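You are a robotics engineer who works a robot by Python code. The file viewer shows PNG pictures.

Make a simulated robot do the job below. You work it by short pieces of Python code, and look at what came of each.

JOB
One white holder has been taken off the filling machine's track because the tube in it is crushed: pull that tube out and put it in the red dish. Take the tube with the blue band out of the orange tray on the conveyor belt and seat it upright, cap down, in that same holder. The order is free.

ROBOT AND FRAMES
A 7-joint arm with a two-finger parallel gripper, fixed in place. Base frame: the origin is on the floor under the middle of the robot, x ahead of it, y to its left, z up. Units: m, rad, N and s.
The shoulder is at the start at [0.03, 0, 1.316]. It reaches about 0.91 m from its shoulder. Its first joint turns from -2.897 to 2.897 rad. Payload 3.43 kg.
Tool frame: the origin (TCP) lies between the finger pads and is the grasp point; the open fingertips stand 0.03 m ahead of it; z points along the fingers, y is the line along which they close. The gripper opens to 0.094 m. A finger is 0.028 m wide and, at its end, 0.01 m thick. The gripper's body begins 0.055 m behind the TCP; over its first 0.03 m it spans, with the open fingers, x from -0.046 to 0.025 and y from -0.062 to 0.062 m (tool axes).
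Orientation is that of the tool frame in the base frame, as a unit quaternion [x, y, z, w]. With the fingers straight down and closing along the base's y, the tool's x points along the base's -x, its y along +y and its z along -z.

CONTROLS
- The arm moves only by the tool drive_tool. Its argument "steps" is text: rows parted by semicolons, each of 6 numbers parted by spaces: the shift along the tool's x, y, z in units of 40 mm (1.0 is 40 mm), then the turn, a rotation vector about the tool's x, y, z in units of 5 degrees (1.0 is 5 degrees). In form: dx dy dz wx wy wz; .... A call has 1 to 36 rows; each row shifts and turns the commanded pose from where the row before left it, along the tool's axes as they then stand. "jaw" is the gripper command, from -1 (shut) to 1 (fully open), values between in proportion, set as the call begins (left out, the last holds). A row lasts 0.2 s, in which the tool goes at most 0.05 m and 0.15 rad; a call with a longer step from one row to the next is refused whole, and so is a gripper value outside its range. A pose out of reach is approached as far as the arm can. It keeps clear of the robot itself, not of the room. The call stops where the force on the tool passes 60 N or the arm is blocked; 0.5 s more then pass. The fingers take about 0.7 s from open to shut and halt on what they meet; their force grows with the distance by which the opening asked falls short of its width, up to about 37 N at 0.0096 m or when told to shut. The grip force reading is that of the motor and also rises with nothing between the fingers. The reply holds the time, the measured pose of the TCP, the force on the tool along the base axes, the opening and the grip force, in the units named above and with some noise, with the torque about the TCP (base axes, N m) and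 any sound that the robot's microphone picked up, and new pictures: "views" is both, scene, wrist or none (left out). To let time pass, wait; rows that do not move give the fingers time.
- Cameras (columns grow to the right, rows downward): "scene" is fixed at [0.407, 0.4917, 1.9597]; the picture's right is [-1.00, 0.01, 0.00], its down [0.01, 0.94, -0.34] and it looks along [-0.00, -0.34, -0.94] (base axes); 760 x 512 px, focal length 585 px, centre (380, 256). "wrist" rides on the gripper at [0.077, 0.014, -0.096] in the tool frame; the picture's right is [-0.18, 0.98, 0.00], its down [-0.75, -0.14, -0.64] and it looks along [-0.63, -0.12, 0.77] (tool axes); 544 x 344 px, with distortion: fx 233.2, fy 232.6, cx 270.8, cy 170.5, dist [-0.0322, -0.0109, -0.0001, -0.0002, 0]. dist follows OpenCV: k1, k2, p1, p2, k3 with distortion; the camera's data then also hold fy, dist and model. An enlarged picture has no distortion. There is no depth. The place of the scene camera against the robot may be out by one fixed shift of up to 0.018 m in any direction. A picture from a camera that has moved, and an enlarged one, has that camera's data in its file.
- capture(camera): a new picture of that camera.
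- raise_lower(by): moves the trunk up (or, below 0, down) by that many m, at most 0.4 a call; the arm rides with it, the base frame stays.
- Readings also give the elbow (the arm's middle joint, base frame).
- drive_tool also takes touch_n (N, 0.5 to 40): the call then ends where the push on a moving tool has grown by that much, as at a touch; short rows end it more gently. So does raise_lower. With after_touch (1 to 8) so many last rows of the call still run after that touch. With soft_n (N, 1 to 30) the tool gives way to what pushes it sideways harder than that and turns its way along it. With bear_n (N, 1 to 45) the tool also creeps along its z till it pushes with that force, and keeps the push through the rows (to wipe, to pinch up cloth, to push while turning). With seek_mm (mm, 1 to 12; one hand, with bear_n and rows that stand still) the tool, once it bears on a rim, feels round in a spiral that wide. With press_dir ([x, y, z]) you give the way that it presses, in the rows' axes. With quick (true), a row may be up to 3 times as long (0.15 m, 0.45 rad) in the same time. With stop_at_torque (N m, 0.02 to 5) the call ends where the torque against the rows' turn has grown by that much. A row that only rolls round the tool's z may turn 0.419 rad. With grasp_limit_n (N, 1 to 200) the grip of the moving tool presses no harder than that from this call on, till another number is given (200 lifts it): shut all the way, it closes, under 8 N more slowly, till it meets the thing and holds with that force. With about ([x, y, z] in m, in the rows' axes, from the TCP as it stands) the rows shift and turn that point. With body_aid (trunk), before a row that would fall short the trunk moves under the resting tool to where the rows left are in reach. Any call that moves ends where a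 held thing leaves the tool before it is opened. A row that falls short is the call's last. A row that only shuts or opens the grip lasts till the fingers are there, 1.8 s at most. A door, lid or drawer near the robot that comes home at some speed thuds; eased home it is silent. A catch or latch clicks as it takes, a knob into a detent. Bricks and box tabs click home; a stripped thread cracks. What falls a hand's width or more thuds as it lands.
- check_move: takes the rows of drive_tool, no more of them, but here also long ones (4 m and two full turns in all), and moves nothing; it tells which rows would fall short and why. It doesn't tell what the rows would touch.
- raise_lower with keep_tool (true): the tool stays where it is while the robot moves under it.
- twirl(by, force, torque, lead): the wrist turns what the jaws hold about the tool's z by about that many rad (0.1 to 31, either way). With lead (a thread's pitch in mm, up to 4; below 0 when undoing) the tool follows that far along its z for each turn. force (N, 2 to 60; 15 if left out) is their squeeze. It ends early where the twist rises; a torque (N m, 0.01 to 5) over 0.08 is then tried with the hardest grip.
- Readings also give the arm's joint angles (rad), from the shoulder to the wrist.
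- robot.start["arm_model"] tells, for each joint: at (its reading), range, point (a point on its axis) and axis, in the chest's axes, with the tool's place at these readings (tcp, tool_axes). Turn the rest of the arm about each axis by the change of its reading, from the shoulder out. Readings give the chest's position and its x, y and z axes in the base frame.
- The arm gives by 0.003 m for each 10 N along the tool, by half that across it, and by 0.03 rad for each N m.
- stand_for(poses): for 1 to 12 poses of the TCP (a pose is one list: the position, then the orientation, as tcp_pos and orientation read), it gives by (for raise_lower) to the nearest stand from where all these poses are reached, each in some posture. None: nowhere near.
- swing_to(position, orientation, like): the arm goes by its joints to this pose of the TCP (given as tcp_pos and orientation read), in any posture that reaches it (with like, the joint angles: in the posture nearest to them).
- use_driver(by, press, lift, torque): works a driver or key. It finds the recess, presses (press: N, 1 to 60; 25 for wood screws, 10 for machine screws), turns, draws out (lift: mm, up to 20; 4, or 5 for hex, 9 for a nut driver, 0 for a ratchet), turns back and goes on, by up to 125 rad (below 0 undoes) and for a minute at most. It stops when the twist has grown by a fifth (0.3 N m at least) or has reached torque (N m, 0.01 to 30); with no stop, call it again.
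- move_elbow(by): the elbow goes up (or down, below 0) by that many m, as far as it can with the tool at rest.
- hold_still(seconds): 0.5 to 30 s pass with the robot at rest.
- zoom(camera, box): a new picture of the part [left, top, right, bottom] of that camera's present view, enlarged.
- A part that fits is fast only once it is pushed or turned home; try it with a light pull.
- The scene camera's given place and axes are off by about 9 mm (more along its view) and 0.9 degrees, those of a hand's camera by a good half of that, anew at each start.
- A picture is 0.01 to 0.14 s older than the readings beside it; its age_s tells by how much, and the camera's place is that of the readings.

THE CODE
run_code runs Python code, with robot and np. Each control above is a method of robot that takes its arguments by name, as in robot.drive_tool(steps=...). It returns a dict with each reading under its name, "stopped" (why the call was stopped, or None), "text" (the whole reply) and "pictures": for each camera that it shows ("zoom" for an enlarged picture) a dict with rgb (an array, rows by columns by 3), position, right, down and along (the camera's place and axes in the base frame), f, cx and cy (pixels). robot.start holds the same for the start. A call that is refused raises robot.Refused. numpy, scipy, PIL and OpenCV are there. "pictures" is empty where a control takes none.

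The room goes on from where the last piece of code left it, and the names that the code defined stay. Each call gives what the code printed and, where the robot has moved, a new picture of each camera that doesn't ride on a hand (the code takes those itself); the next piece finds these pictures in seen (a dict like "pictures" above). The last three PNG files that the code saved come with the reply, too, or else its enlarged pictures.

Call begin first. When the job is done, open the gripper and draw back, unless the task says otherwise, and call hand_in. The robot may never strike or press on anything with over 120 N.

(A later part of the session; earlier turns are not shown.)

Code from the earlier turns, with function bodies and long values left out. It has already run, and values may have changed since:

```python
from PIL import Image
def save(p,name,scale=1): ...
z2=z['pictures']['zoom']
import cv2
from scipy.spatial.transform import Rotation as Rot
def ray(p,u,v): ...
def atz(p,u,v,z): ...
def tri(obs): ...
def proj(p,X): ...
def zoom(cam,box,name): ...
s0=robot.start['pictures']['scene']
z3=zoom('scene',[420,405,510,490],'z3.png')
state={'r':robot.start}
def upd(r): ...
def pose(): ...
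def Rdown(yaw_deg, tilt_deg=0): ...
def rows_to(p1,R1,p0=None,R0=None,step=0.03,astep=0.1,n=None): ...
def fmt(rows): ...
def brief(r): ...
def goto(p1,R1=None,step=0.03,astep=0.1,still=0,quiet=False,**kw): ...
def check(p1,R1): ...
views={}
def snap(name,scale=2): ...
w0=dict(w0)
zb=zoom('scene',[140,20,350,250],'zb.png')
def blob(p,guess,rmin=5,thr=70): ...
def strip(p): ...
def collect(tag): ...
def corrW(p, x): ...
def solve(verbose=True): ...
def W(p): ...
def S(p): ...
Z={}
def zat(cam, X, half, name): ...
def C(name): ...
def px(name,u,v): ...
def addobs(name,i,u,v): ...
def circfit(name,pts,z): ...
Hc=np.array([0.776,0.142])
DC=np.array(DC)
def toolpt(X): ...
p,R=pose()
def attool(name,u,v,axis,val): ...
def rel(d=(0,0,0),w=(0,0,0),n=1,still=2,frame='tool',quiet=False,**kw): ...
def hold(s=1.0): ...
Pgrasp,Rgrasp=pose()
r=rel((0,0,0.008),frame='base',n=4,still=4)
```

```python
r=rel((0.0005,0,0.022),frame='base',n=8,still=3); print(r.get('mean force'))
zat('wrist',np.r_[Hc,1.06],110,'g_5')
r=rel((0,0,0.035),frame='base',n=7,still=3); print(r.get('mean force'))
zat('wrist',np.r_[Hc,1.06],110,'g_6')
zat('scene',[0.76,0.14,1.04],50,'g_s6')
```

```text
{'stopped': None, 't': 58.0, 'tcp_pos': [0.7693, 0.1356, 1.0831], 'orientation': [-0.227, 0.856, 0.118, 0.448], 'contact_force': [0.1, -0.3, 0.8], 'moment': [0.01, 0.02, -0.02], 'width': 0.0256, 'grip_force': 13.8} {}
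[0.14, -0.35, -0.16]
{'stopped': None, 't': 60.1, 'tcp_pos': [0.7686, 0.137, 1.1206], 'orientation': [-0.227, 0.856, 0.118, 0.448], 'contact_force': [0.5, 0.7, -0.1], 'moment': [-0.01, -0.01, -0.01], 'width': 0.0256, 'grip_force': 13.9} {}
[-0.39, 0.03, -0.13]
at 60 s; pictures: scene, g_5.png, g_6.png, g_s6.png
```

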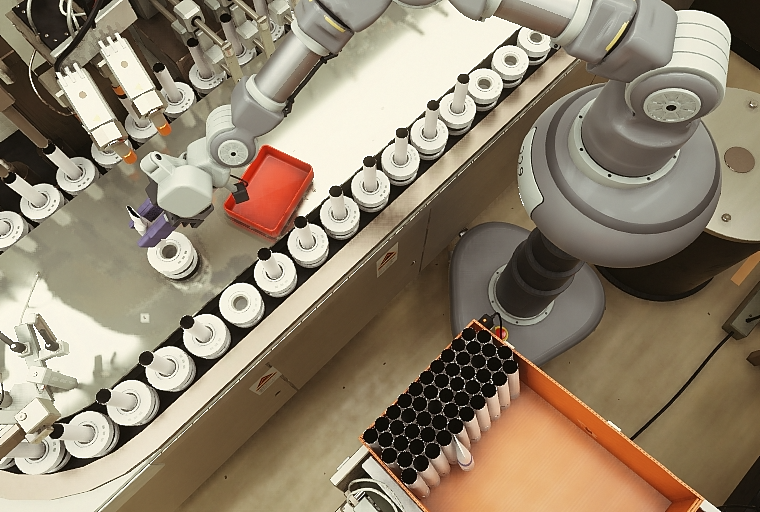

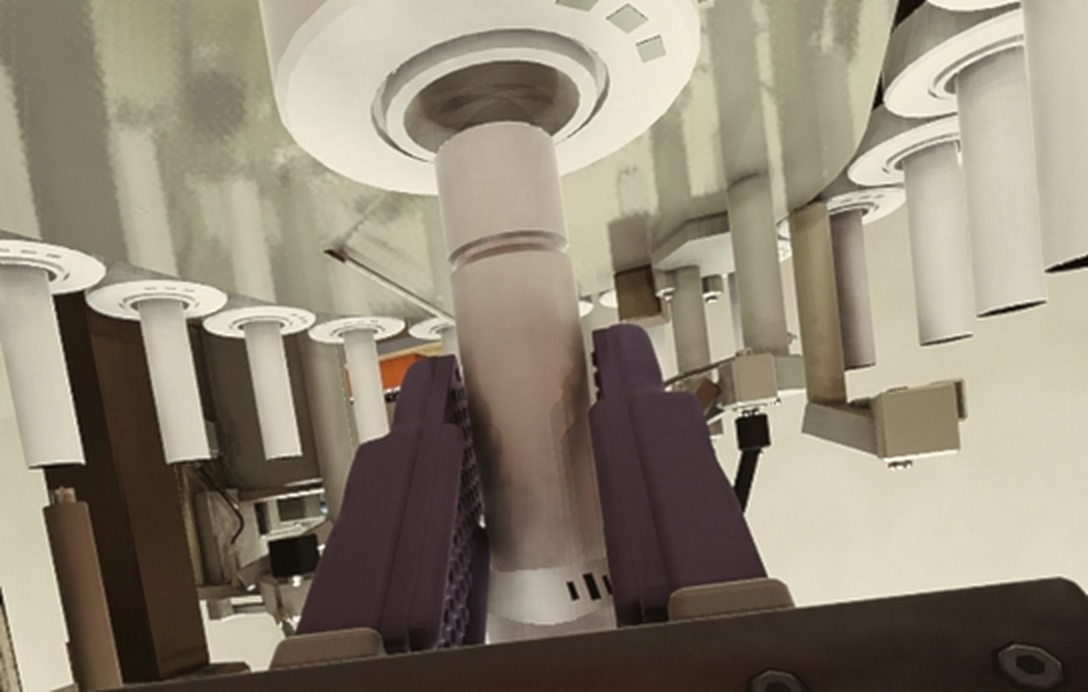

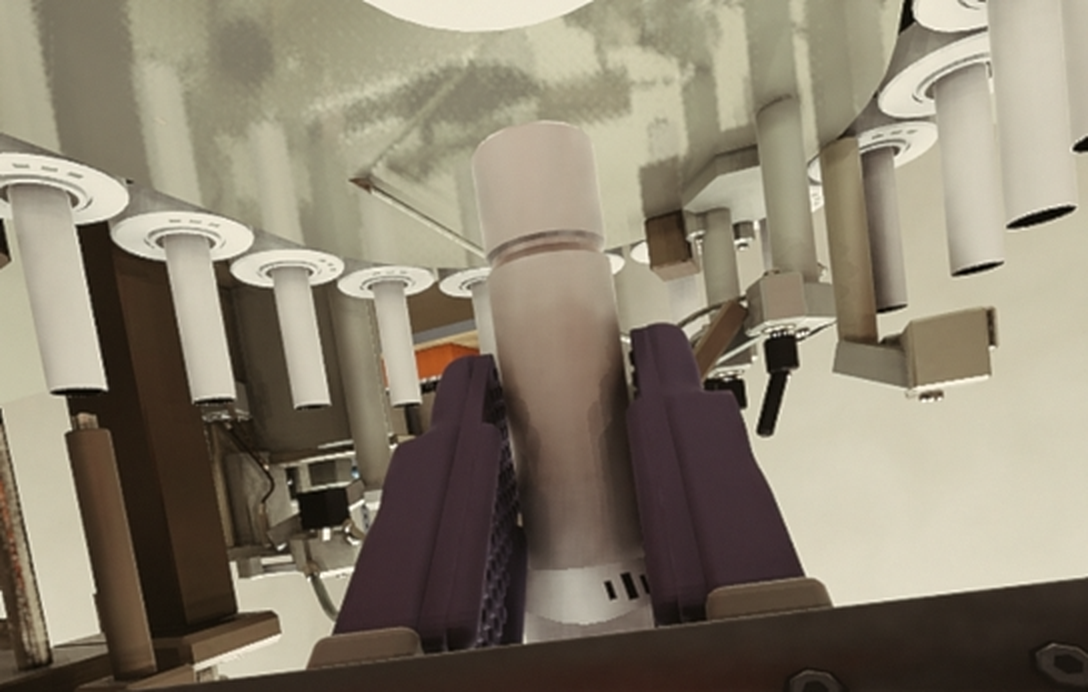

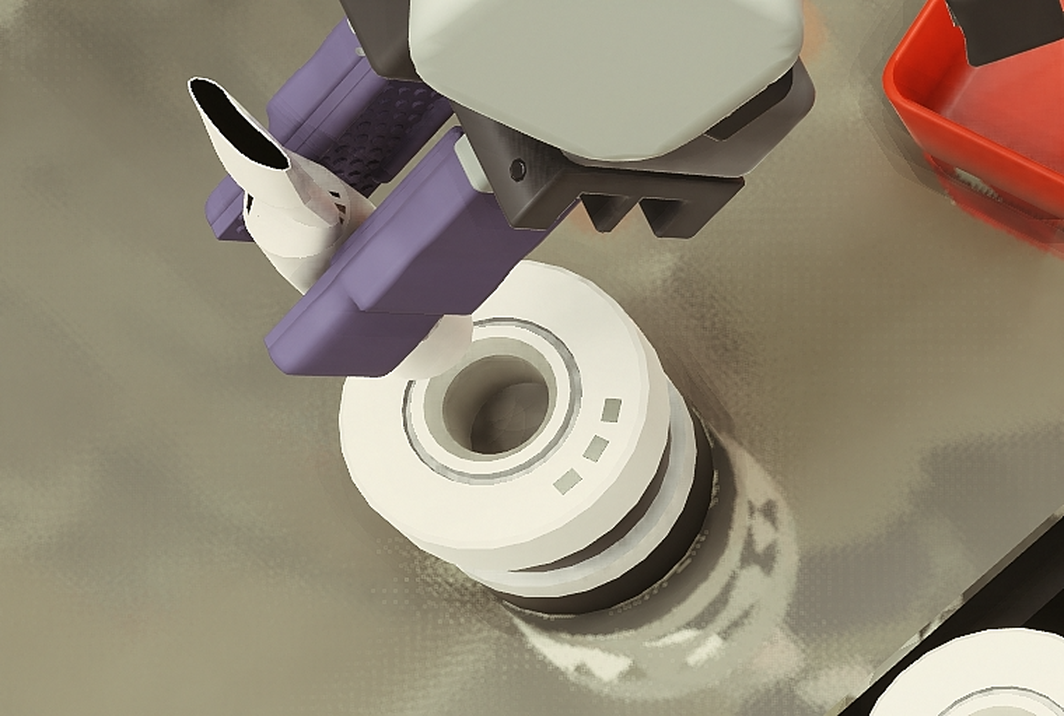

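```python
def totool(q,tcp):
    p,R=tcp; q=dict(q); Ri=R.inv()
    q['position']=Ri.apply(np.asarray(q['position'])-p)
    for k in('right','down','along'): q[k]=Ri.apply(q[k])
    return q
def pxt(name,u,v):
    q,u,v=px(name,u,v); return totool(q,Z[name]['tcp']),u,v
tz2=totool(S(z2),views['w0']['tcp']); tzb=totool(S(zb),views['w2']['tcp'])
print('bolt',tri([(tz2,442,156),(tzb,184,229),pxt('g_s2',487,68)]))
print('lens',tri([(tz2,657,322),(tzb,343,350)]))
print('corner top far',tri([(tz2,458,280),(tzb,195,318)]))
print('corner low',tri([(tz2,638,355),(tzb,325,384)]))
print('cam body',tri([(tzb,555,286),pxt('g_s2',872,232),pxt('g_s',788,172)]))
ut=Rgrasp.inv().apply([0,0,1]); 
Hc2=np.array([0.7763,0.1408])
def tubept(z): return Rgrasp.inv().apply(np.r_[Hc2,z]-Pgrasp)
q=totool(C('g_6'),Z['g_6']['tcp'])
near=-Rgrasp.inv().apply([np.cos(np.radians(30)),np.sin(np.radians(30)),0])*0.011
for z in (0.985,0.99,0.995,1.0,1.01,1.015): print(z,proj(q,tubept(z)+near)*2+.5)
zh=1.0163
print(circfit('g_s6',[(403,412),(425,466),(478,485),(540,468),(573,432),(582,392),(565,343),(510,319)],zh))
print(circfit('g_s6',[(424,405),(445,450),(487,461),(535,440),(557,395),(543,355),(500,337)],zh))
print(circfit('g_s6',[(442,410),(455,442),(488,454),(530,438),(549,400),(535,366),(497,355),(460,372)],zh-0.005))
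```

```text
bolt (array([-0.08746422,  0.00471058, -0.14301808]), [0.0008964417664914439, 0.0020165232609812627, 0.0015413061722747113])
lens (array([-0.01351124,  0.05843476, -0.12222291]), [0.00038041057828164205, 0.0003804105782816295])
corner top far (array([-0.08235321,  0.044426  , -0.12691948]), [6.05906929775237e-05, 6.0590692977535206e-05])
corner low (array([-0.02091401,  0.07086819, -0.11603266]), [0.0025905770727214033, 0.0025905770727214054])
cam body (array([ 0.08239843,  0.0208323 , -0.11440029]), [0.00012188511248195398, 0.0006634529340817587, 0.0006295499013931527])
0.985 [531.35486119  59.34392891]
0.99 [535.94721631  91.59143058]
0.995 [540.50613851 123.6041664 ]
1.0 [545.03199156 155.38469078]
1.01 [553.98591909 218.2591388 ]
1.015 [558.4146952  249.35798923]
(array([0.77710146, 0.14228056]), np.float64(0.021298524809170556), np.float64(0.0001660621359597367))
(array([0.77776293, 0.14157189]), np.float64(0.015793294829333192), np.float64(4.4801003410513524e-05))
(array([0.77832011, 0.14108647]), np.float64(0.012715710315625713), np.float64(7.059676771915494e-05))
at 60 s; pictures: none, as the robot has not moved
```

```python
Dc=DC.mean(0)
Rd=Rdown(60,20)
mid=tubept(1.051); bot=tubept(0.995); top=tubept(1.1075)
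Pd=np.r_[Dc[:2],0]-Rd.apply(mid); Pd[2]=1.07
print(Pd, Pd+Rd.apply(bot), Pd+Rd.apply(top))
goto([0.69,0.09,1.17],Rdown(40,-35),step=0.02,astep=0.08)
check(Pd+[0,0,0.08],Rd)
goto(Pd+[0,0,0.08],Rd,step=0.02,astep=0.08,still=2)
goto(Pd-[0,0,0.03],Rd,step=0.015,still=3)
zat('wrist',Dc,130,'p_1')
zat('scene',Dc+[0,0,0.04],90,'p_s1')
```

```text
[0.6231128 0.0049821 1.07     ] [ 0.59437778 -0.04239002  1.04593175] [0.64890353 0.0517414  1.07461046]
{'stopped': None, 't': 61.9, 'tcp_pos': [0.6898, 0.0891, 1.1696], 'orientation': [-0.328, 0.896, 0.102, 0.281], 'contact_force': [-0.2, 0.2, 0.0], 'moment': [0.0, -0.01, 0.02], 'width': 0.0256, 'grip_force': 12.9} {}
every row is in reach
{'stopped': None, 't': 65.1, 'tcp_pos': [0.6222, 0.005, 1.1493], 'orientation': [-0.492, 0.854, -0.085, -0.15], 'contact_force': [0.1, 0.5, -0.4], 'moment': [0.0, 0.01, -0.03], 'width': 0.025, 'grip_force': 13.6} {}
{'stopped': None, 't': 67.4, 'tcp_pos': [0.6241, 0.0063, 1.0399], 'orientation': [-0.491, 0.854, -0.084, -0.15], 'contact_force': [-0.2, 0.2, 0.2], 'moment': [0.01, 0.01, -0.03], 'width': 0.0254, 'grip_force': 13.3} {}
at 67 s; pictures: scene, p_1.png, p_s1.png
```

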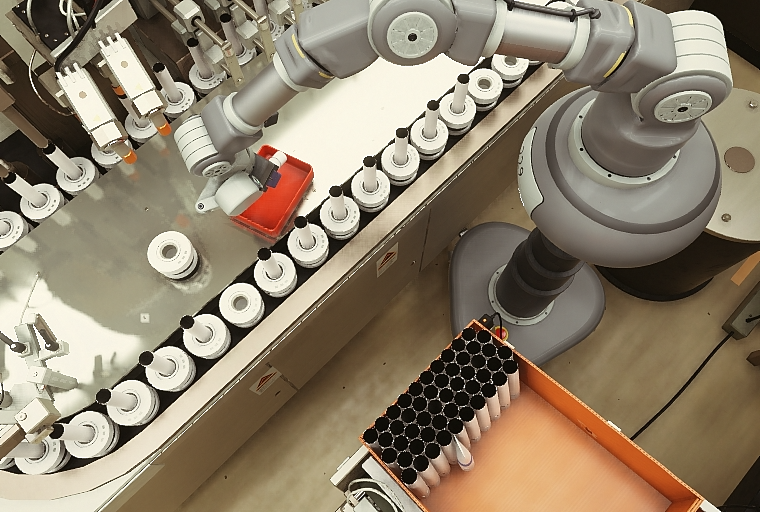

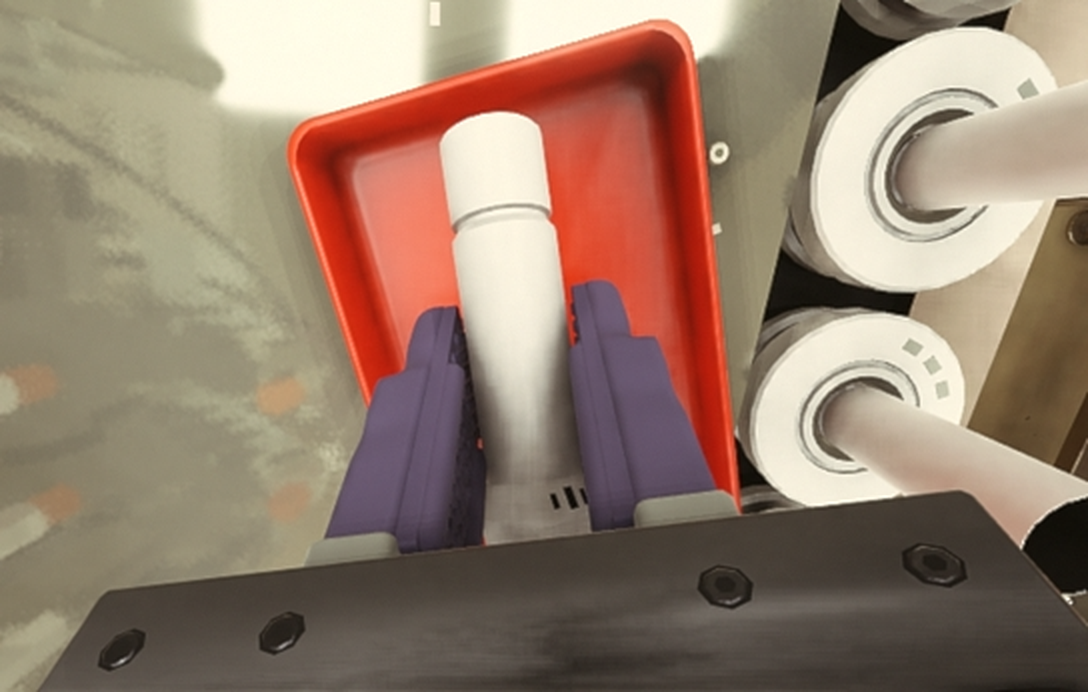

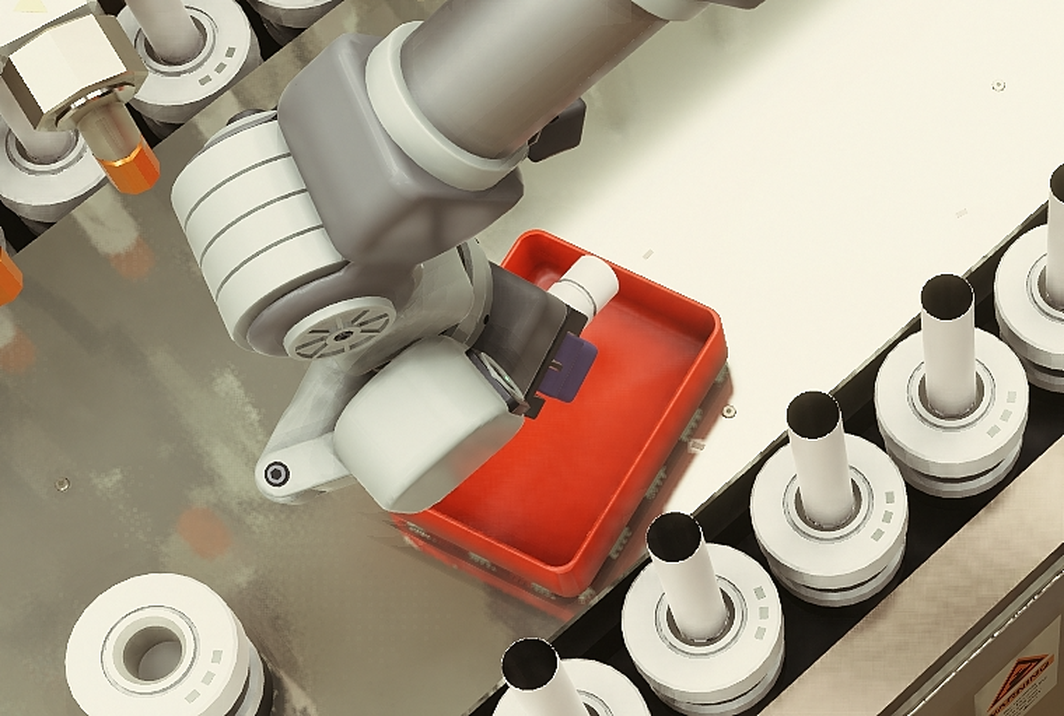

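```python
p,R=pose()
goto([p[0],p[1]+0.001,1.002],Rd,step=0.008,still=2,touch_n=4)
zat('wrist',Dc,130,'p_2')
r=rel((0,0,-0.018),frame='base',n=12,still=0,touch_n=2.0); print(r['text'])
hold(1)
zat('wrist',Dc,130,'p_3')
zat('scene',Dc+[0,0,0.02],80,'p_s3')
```

```text
{'stopped': None, 't': 69.5, 'tcp_pos': [0.6246, 0.0061, 1.0034], 'orientation': [-0.493, 0.853, -0.09, -0.149], 'contact_force': [0.3, 0.2, -0.3], 'moment': [-0.01, 0.01, -0.03], 'width': 0.0252, 'grip_force': 13.4} {}
{'stopped': "stopped in row 12: the force on the tool changed by as much as was asked; the commanded pose now lies on the row's line, as far along as the tool got", 't': 72.6, 'tcp_pos': [0.6237, 0.0058, 0.988], 'orientation': [-0.493, 0.853, -0.089, -0.149], 'contact_force': [0.4, -0.6, -0.3], 'moment': [0.0, 0.01, 0.0], 'width': 0.0252, 'grip_force': 13.0} {}
t: 72.6
tcp_pos: [0.6237, 0.0058, 0.988]
orientation: [-0.493, 0.853, -0.089, -0.149]
contact_force: [0.4, -0.6, -0.3]
moment: [0.0, 0.01, 0.0]
width: 0.0252
grip_force: 13.0
joint angles: [0.024, 1.304, 0.272, 1.033, -0.623, 1.117, -0.607]
elbow: [0.3901, 0.0017, 1.3748]
joints allow a turn about the tool's z of: [4.189, -2.618]
trunk travel left (down, up): [-0.325, 0.265]
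chest position: [-0.0001, -0.0007, 1.3138]
chest axes: [[1.0, 0.0, -0.0003], [0.0, 1.0, 0.0], [0.0003, 0.0, 1.0]]
stopped in row 12: the force on the tool changed by as much as was asked; the commanded pose now lies on the row's line, as far along as the tool got
{'tcp_pos': [0.6238, 0.0058, 0.9881], 'orientation': [-0.492, 0.853, -0.09, -0.149], 'contact_force': [0.8, -1.1, 1.2], 'mean force': [-0.12, -0.22, -0.07], 'moment': [-0.02, 0.03, 0.02], 'width': 0.0252, 'grip_force': 13.4}
at 74 s; pictures: scene, p_2.png, p_3.png, p_s3.png
```

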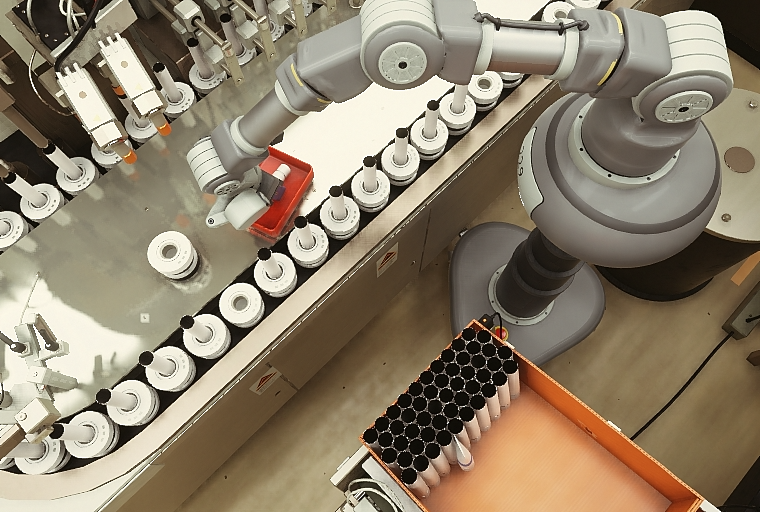

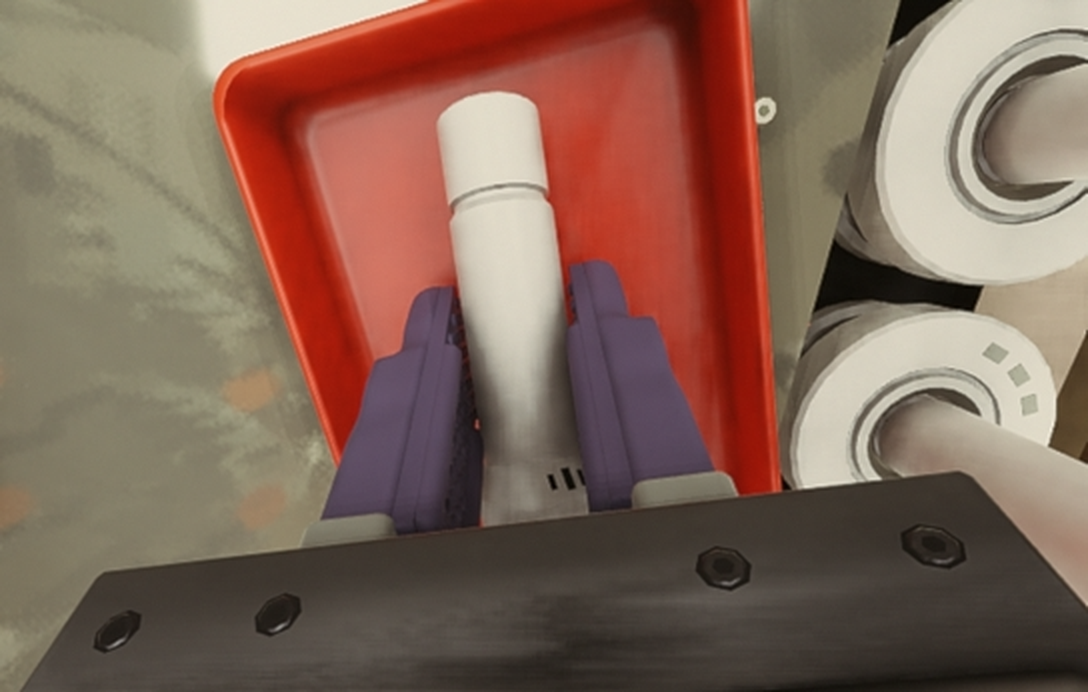

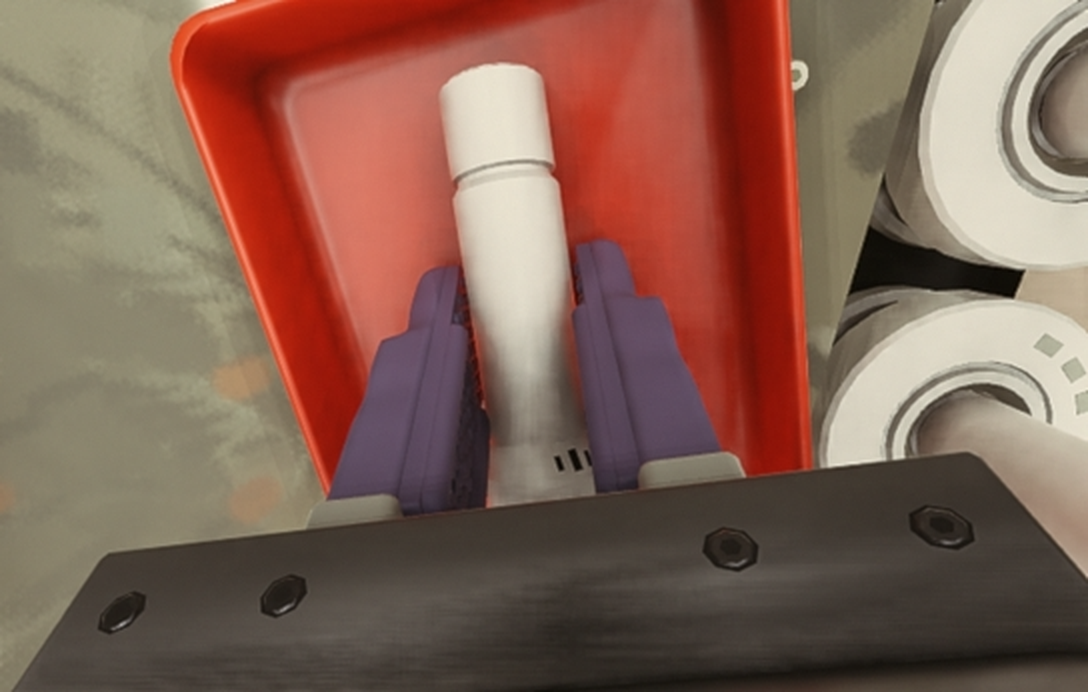

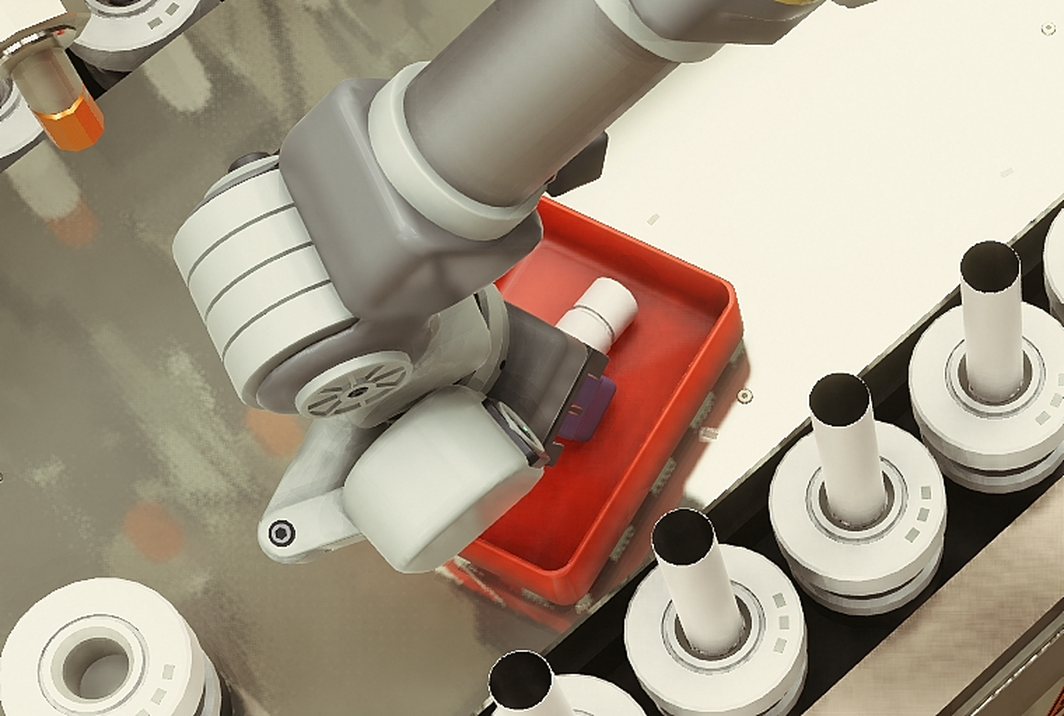

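```python
r=upd(robot.drive_tool(steps=fmt([[0]*6]*6),jaw=0.0)); print(r['text'])
rel((0,0,0.03),frame='base',n=6,still=2)
zat('wrist',Dc,130,'p_4')
p,R=pose()
goto([p[0],p[1],1.15],Rd,step=0.025)
goto([0.55,0.15,1.24],Rdown(20,0),step=0.03,still=2)
zat('scene',Dc,70,'p_s5')
```

```text
t: 75.6
tcp_pos: [0.6229, 0.006, 0.9874]
orientation: [-0.493, 0.852, -0.089, -0.15]
contact_force: [0.5, 0.3, 0.2]
mean force: [-0.02, -0.19, 0.0]
moment: [-0.02, -0.01, -0.04]
width: 0.0474
grip_force: 0.1
joint angles: [0.024, 1.302, 0.272, 1.037, -0.625, 1.114, -0.606]
elbow: [0.3901, 0.0017, 1.3748]
joints allow a turn about the tool's z of: [4.189, -2.618]
trunk travel left (down, up): [-0.325, 0.265]
chest position: [-0.0001, -0.0007, 1.3138]
chest axes: [[1.0, 0.0, -0.0003], [0.0, 1.0, 0.0], [0.0003, 0.0, 1.0]]
{'stopped': None, 't': 77.3, 'tcp_pos': [0.6228, 0.0057, 1.018], 'orientation': [-0.493, 0.853, -0.089, -0.149], 'contact_force': [-0.1, 0.8, 0.7], 'moment': [0.01, 0.01, 0.03], 'width': 0.0474, 'grip_force': 0.1} {}
{'stopped': None, 't': 79.1, 'tcp_pos': [0.6249, 0.006, 1.1491], 'orientation': [-0.493, 0.853, -0.089, -0.149], 'contact_force': [-0.1, 0.2, 0.1], 'moment': [-0.01, 0.01, 0.02], 'width': 0.0474, 'grip_force': 0.1} {}
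{'stopped': None, 't': 81.1, 'tcp_pos': [0.549, 0.1505, 1.2396], 'orientation': [-0.174, 0.985, -0.001, -0.001], 'contact_force': [0.0, 0.8, 0.0], 'moment': [-0.01, -0.01, -0.02], 'width': 0.0474, 'grip_force': 0.0} {}
at 81 s; pictures: scene, p_4.png, p_s5.png
```

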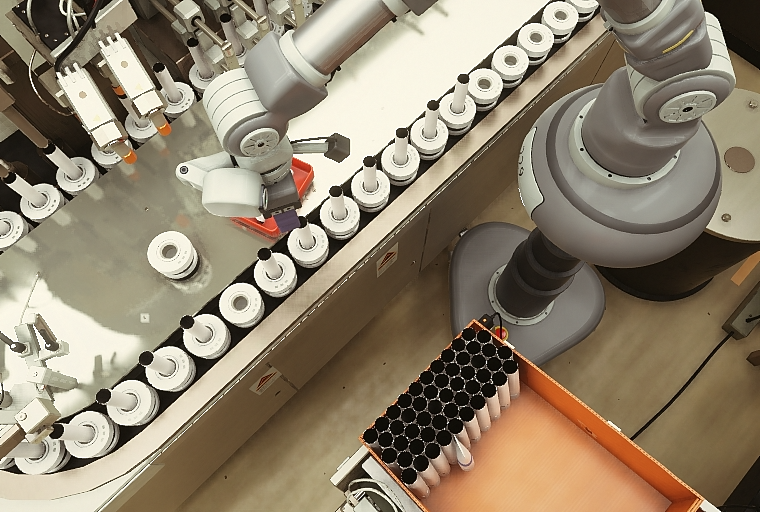

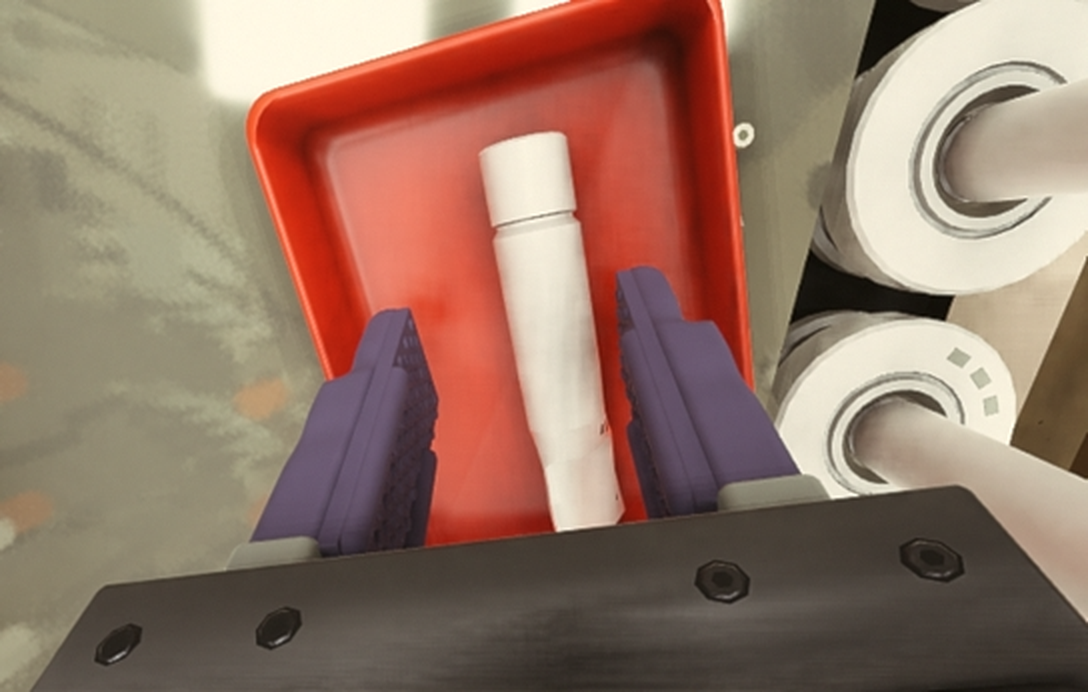

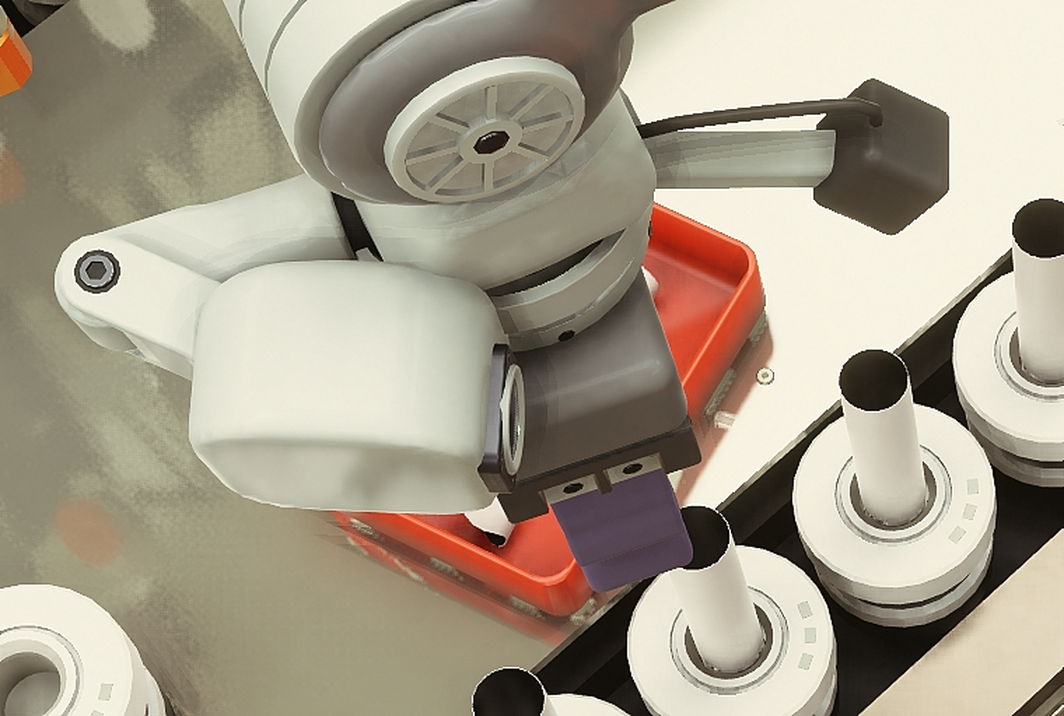

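```python
B0=np.array([0.278,0.488,1.02])
goto([0.42,0.36,1.26],Rdown(60,0),jaw=1)
goto([0.30,0.45,1.20],Rdown(115,0),still=3)
zat('wrist',B0,60,'b_1')
goto([0.235,0.47,1.19],Rdown(20,-10),still=3)
zat('wrist',B0,60,'b_2')
goto([0.25,0.54,1.19],Rdown(-60,-10),still=3)
zat('wrist',B0,60,'b_3')
print(state['r']['text'])
```

```text
{'stopped': None, 't': 83.4, 'tcp_pos': [0.4199, 0.3595, 1.2601], 'orientation': [-0.5, 0.866, -0.001, 0.001], 'contact_force': [-0.7, 0.8, 1.0], 'moment': [-0.02, -0.03, -0.04], 'width': 0.094, 'grip_force': 0.1} {}
{'stopped': None, 't': 86.1, 'tcp_pos': [0.3008, 0.4507, 1.2004], 'orientation': [0.843, -0.537, -0.003, -0.001], 'contact_force': [0.0, -0.5, 0.3], 'moment': [0.01, -0.03, 0.02], 'width': 0.094, 'grip_force': 0.0} {}
{'stopped': None, 't': 90.2, 'tcp_pos': [0.234, 0.4697, 1.1908], 'orientation': [-0.173, 0.981, 0.013, 0.086], 'contact_force': [-0.1, -0.3, -0.1], 'moment': [0.01, -0.02, -0.02], 'width': 0.094, 'grip_force': 0.1} {}
{'stopped': None, 't': 93.8, 'tcp_pos': [0.2516, 0.5402, 1.1914], 'orientation': [0.497, 0.863, -0.046, 0.074], 'contact_force': [-0.2, 0.1, -0.2], 'moment': [-0.04, 0.01, -0.01], 'width': 0.094, 'grip_force': 0.0} {}
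t: 93.8
tcp_pos: [0.2516, 0.5402, 1.1914]
orientation: [0.497, 0.863, -0.046, 0.074]
contact_force: [-0.2, 0.1, -0.2]
mean force: [0.06, 0.09, -0.34]
moment: [-0.04, 0.01, -0.01]
width: 0.094
grip_force: 0.0
joint angles: [-1.25, 0.845, -0.038, 1.251, -0.11, 1.166, 2.318]
elbow: [0.1246, 0.2807, 1.5293]
joints allow a turn about the tool's z of: [1.222, -5.76]
trunk travel left (down, up): [-0.325, 0.265]
chest position: [-0.0003, -0.0001, 1.3145]
chest axes: [[1.0, 0.0, -0.0001], [0.0, 1.0, -0.0003], [0.0001, 0.0003, 1.0]]
at 94 s; pictures: scene, b_1.png, b_2.png, b_3.png
```

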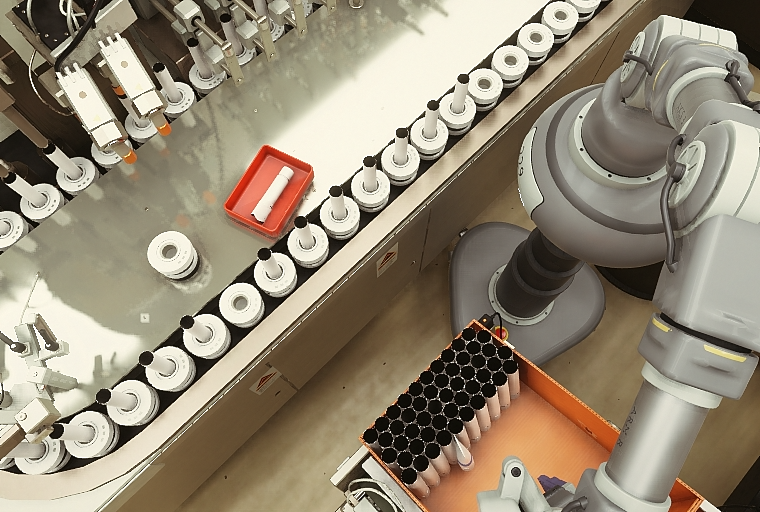

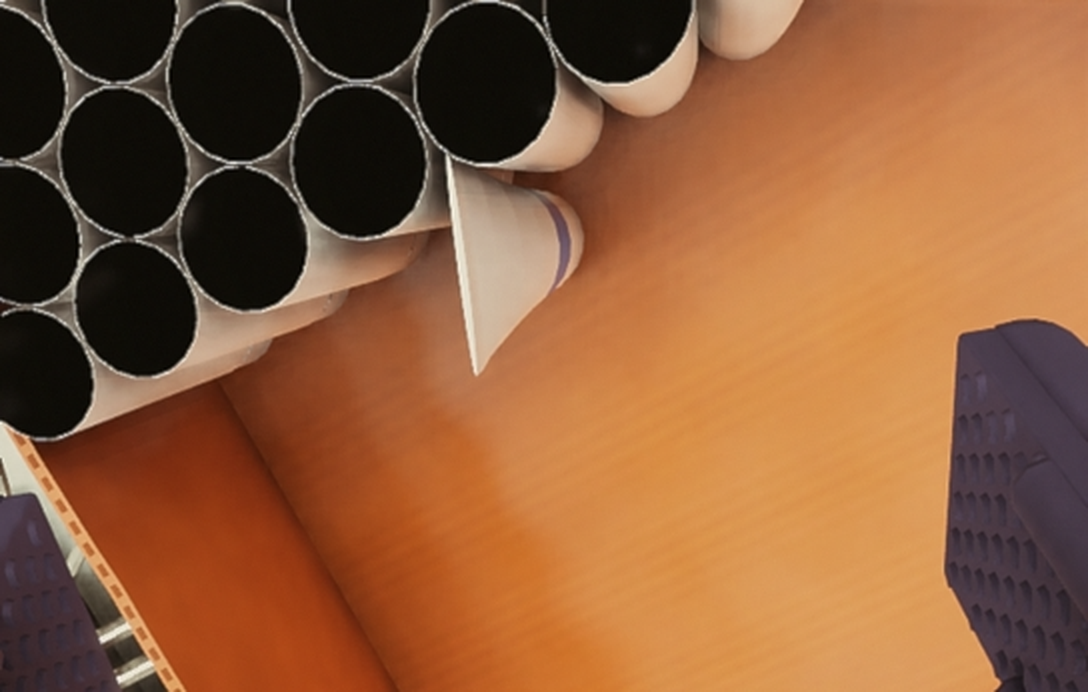

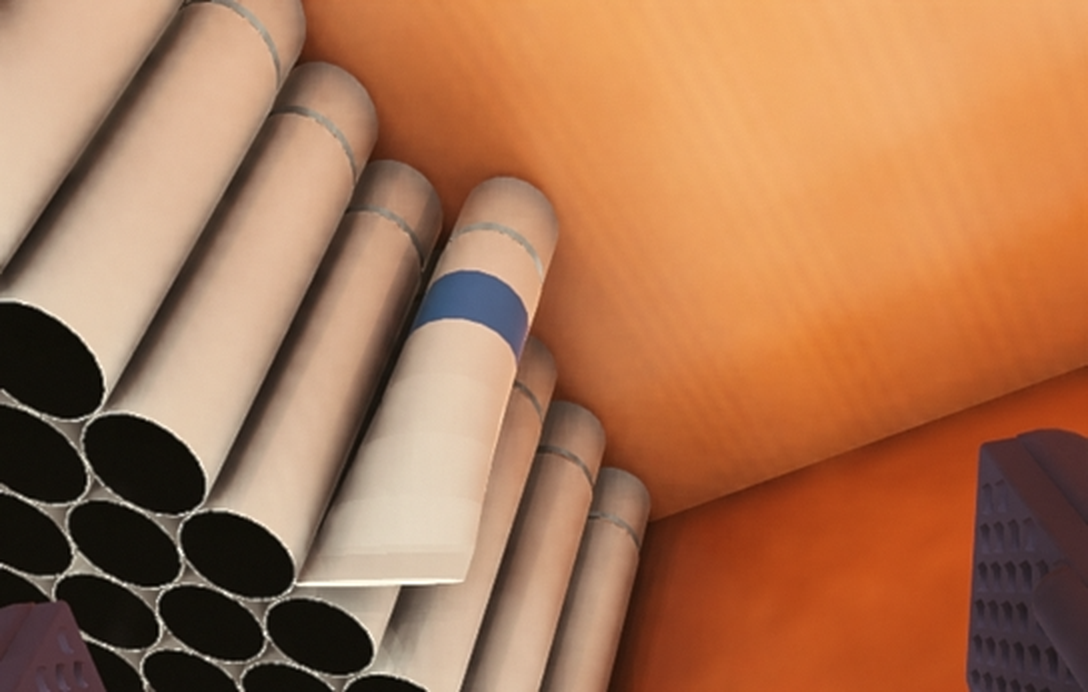

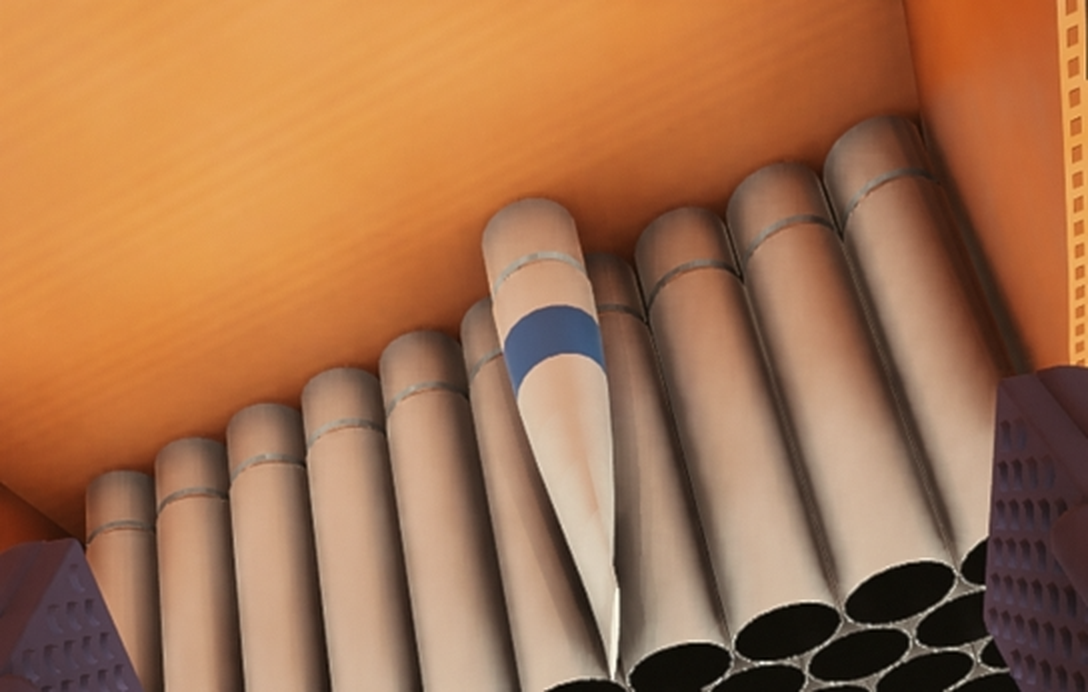

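```python
Ci,e=tri([px('b_1',448,157),px('b_2',298,584),px('b_3',613,678),(S(z3),313,175)]); print(Ci.round(4),np.round(e,4))
Co,e=tri([px('b_1',477,374),px('b_2',464,581),px('b_3',617,588),(S(z3),380,315)]); print(Co.round(4),np.round(e,4))
Ci,e=tri([px('b_1',448,157),px('b_2',298,584),px('b_3',613,678)]); print(Ci.round(4),np.round(e,4))
Co,e=tri([px('b_1',477,374),px('b_2',464,581),px('b_3',617,588)]); print(Co.round(4),np.round(e,4))
print('mid',(Ci+Co)/2,'len',np.linalg.norm(Ci-Co),'az',np.degrees(np.arctan2(*(Ci-Co)[[1,0]])))
N1,e=tri([px('b_1',486,82),px('b_2',239,553),(S(z3),323,125)]); print(N1.round(4),np.round(e,4))
N2,e=tri([px('b_1',360,160),px('b_2',321,636),(S(z3),255,199),px('b_3',680,667)]); print(N2.round(4),np.round(e,4))
print('base',tri([px('b_2',513,216),px('b_3',529,238),(S(z3),393,357)]))
print('floor corner?',[atz(*px('b_3',916,115),z).round(3) for z in (0.94,0.95)])
for nm,(u,v) in dict(c1=(474,321),c2=(361,438),c3=(703,497),c4=(600,417)).items(): print(nm,atz(S(s0),u,v,1.03).round(3),atz(S(s0),u,v,1.06).round(3))
print('wall top',tri([(S(z2),137,324),(W(w0),655/2,297/2)]), tri([(S(z2),429,24),(W(w0),369/2,156/2)]))
```

```text
[0.3101 0.4432 1.0622] [0.0009 0.0003 0.0002 0.001 ]
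[0.297  0.4744 1.0726] [0.0007 0.0005 0.0004 0.0012]
[0.3096 0.4434 1.0628] [0.0003 0.0004 0.0003]
[0.2965 0.4742 1.0731] [0.0003 0.0004 0.0002]
mid [0.30304359 0.45879385 1.06792136] len 0.035051609731173654 az -66.98082428781855
[0.3068 0.4314 1.0592] [0.001  0.0003 0.001 ]
[0.3243 0.4485 1.0593] [0.0007 0.0003 0.0007 0.0002]
base (array([0.27861477, 0.48333962, 0.9552714 ]), [0.0012821484270038861, 0.001157612017740487, 0.0007293356659518931])
floor corner? [array([0.36 , 0.534, 0.94 ]), array([0.356, 0.537, 0.95 ])]
c1 [0.267 0.268 1.03 ] [0.272 0.275 1.06 ]
c2 [0.447 0.447 1.03 ] [0.446 0.448 1.06 ]
c3 [-0.05   0.529  1.03 ] [-0.035  0.528  1.06 ]
c4 [0.085 0.417 1.03 ] [0.095 0.419 1.06 ]
wall top (array([0.44581782, 0.46041707, 1.01534588]), [0.014933913223306837, 0.014933913223306939]) (array([0.26525436, 0.26282637, 1.02111527]), [0.0002372752128126627, 0.00023727521281263528])
at 94 s; pictures: none, as the robot has not moved
```

```python
PP=[tri([(S(z2),165,318),(W(w0),313,152)]),tri([(S(z2),414,60),(W(w0),201,85)]),tri([(S(z2),263,420),(W(w0),347.5,129)]),tri([(S(z2),506,104),(W(w0),223,39.5)])]
for X,e in PP: print(X.round(4),np.round(e,4))
Pk=np.array([x for x,e in PP[:3]]+[N1,N2]); c=Pk.mean(0); n=np.linalg.svd(Pk-c)[2][2]; n*=np.sign(n[2]); print('pack normal',n,np.degrees(np.arccos(n[2])),np.degrees(np.arctan2(n[1],n[0])),(Pk-c)@n)
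Tm=(Ci+Co)/2
# bottom of the tube from the outline of the cap
def overlay(name,pts,out,lines=()):
    z=Z[name]; s=2 if z['cam']=='wrist' else 1.4
    im=cv2.resize(np.asarray(z['rgb']).astype(np.uint8),None,fx=s,fy=s,interpolation=cv2.INTER_CUBIC); q=C(name)
    f=lambda X:tuple(int(round(v)) for v in (proj(q,X)+0.5)*s-0.5)
    for X in pts: cv2.circle(im,f(X),1,(0,255,0),-1)
    for A,B in lines: cv2.line(im,f(A),f(B),(0,120,255),1,cv2.LINE_AA)
    Image.fromarray(im).save(out)
def ring(c,a,r,n=36):
    u=np.cross(a,[0,1,0]);u/=np.linalg.norm(u);v=np.cross(a,u)
    return [c+r*(u*np.cos(t)+v*np.sin(t)) for t in np.linspace(0,2*np.pi,n,endpoint=False)]
a=n.copy()
pts=ring(Tm-0.1145*a,a,0.0115)+ring(Tm-0.096*a,a,0.012)+ring(N1,a,0.012)+ring(N2,a,0.012)
for nm in('b_1','b_2','b_3'): overlay(nm,pts,'o_'+nm+'.png',[(Ci,Co),(Tm,Tm-0.1145*a)])
print((Ci-Co)@a/0.035)
```

```text
[0.4329 0.4444 1.031 ] [0.001 0.001]
[0.2774 0.2879 1.0311] [0.0007 0.0007]
[0.3772 0.4997 1.0586] [0.0001 0.0001]
[0.2233 0.3276 1.0312] [0.0111 0.0111]
pack normal [ 0.23570055 -0.23366545  0.94331634] 19.383834577797817 -44.751576057908714 [-6.53411686e-06  6.56063178e-06 -2.45004797e-05 -1.33323792e-04
  1.57797757e-04]
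0.017090324745571785
at 94 s; pictures: o_b_1.png, o_b_2.png, o_b_3.png
```

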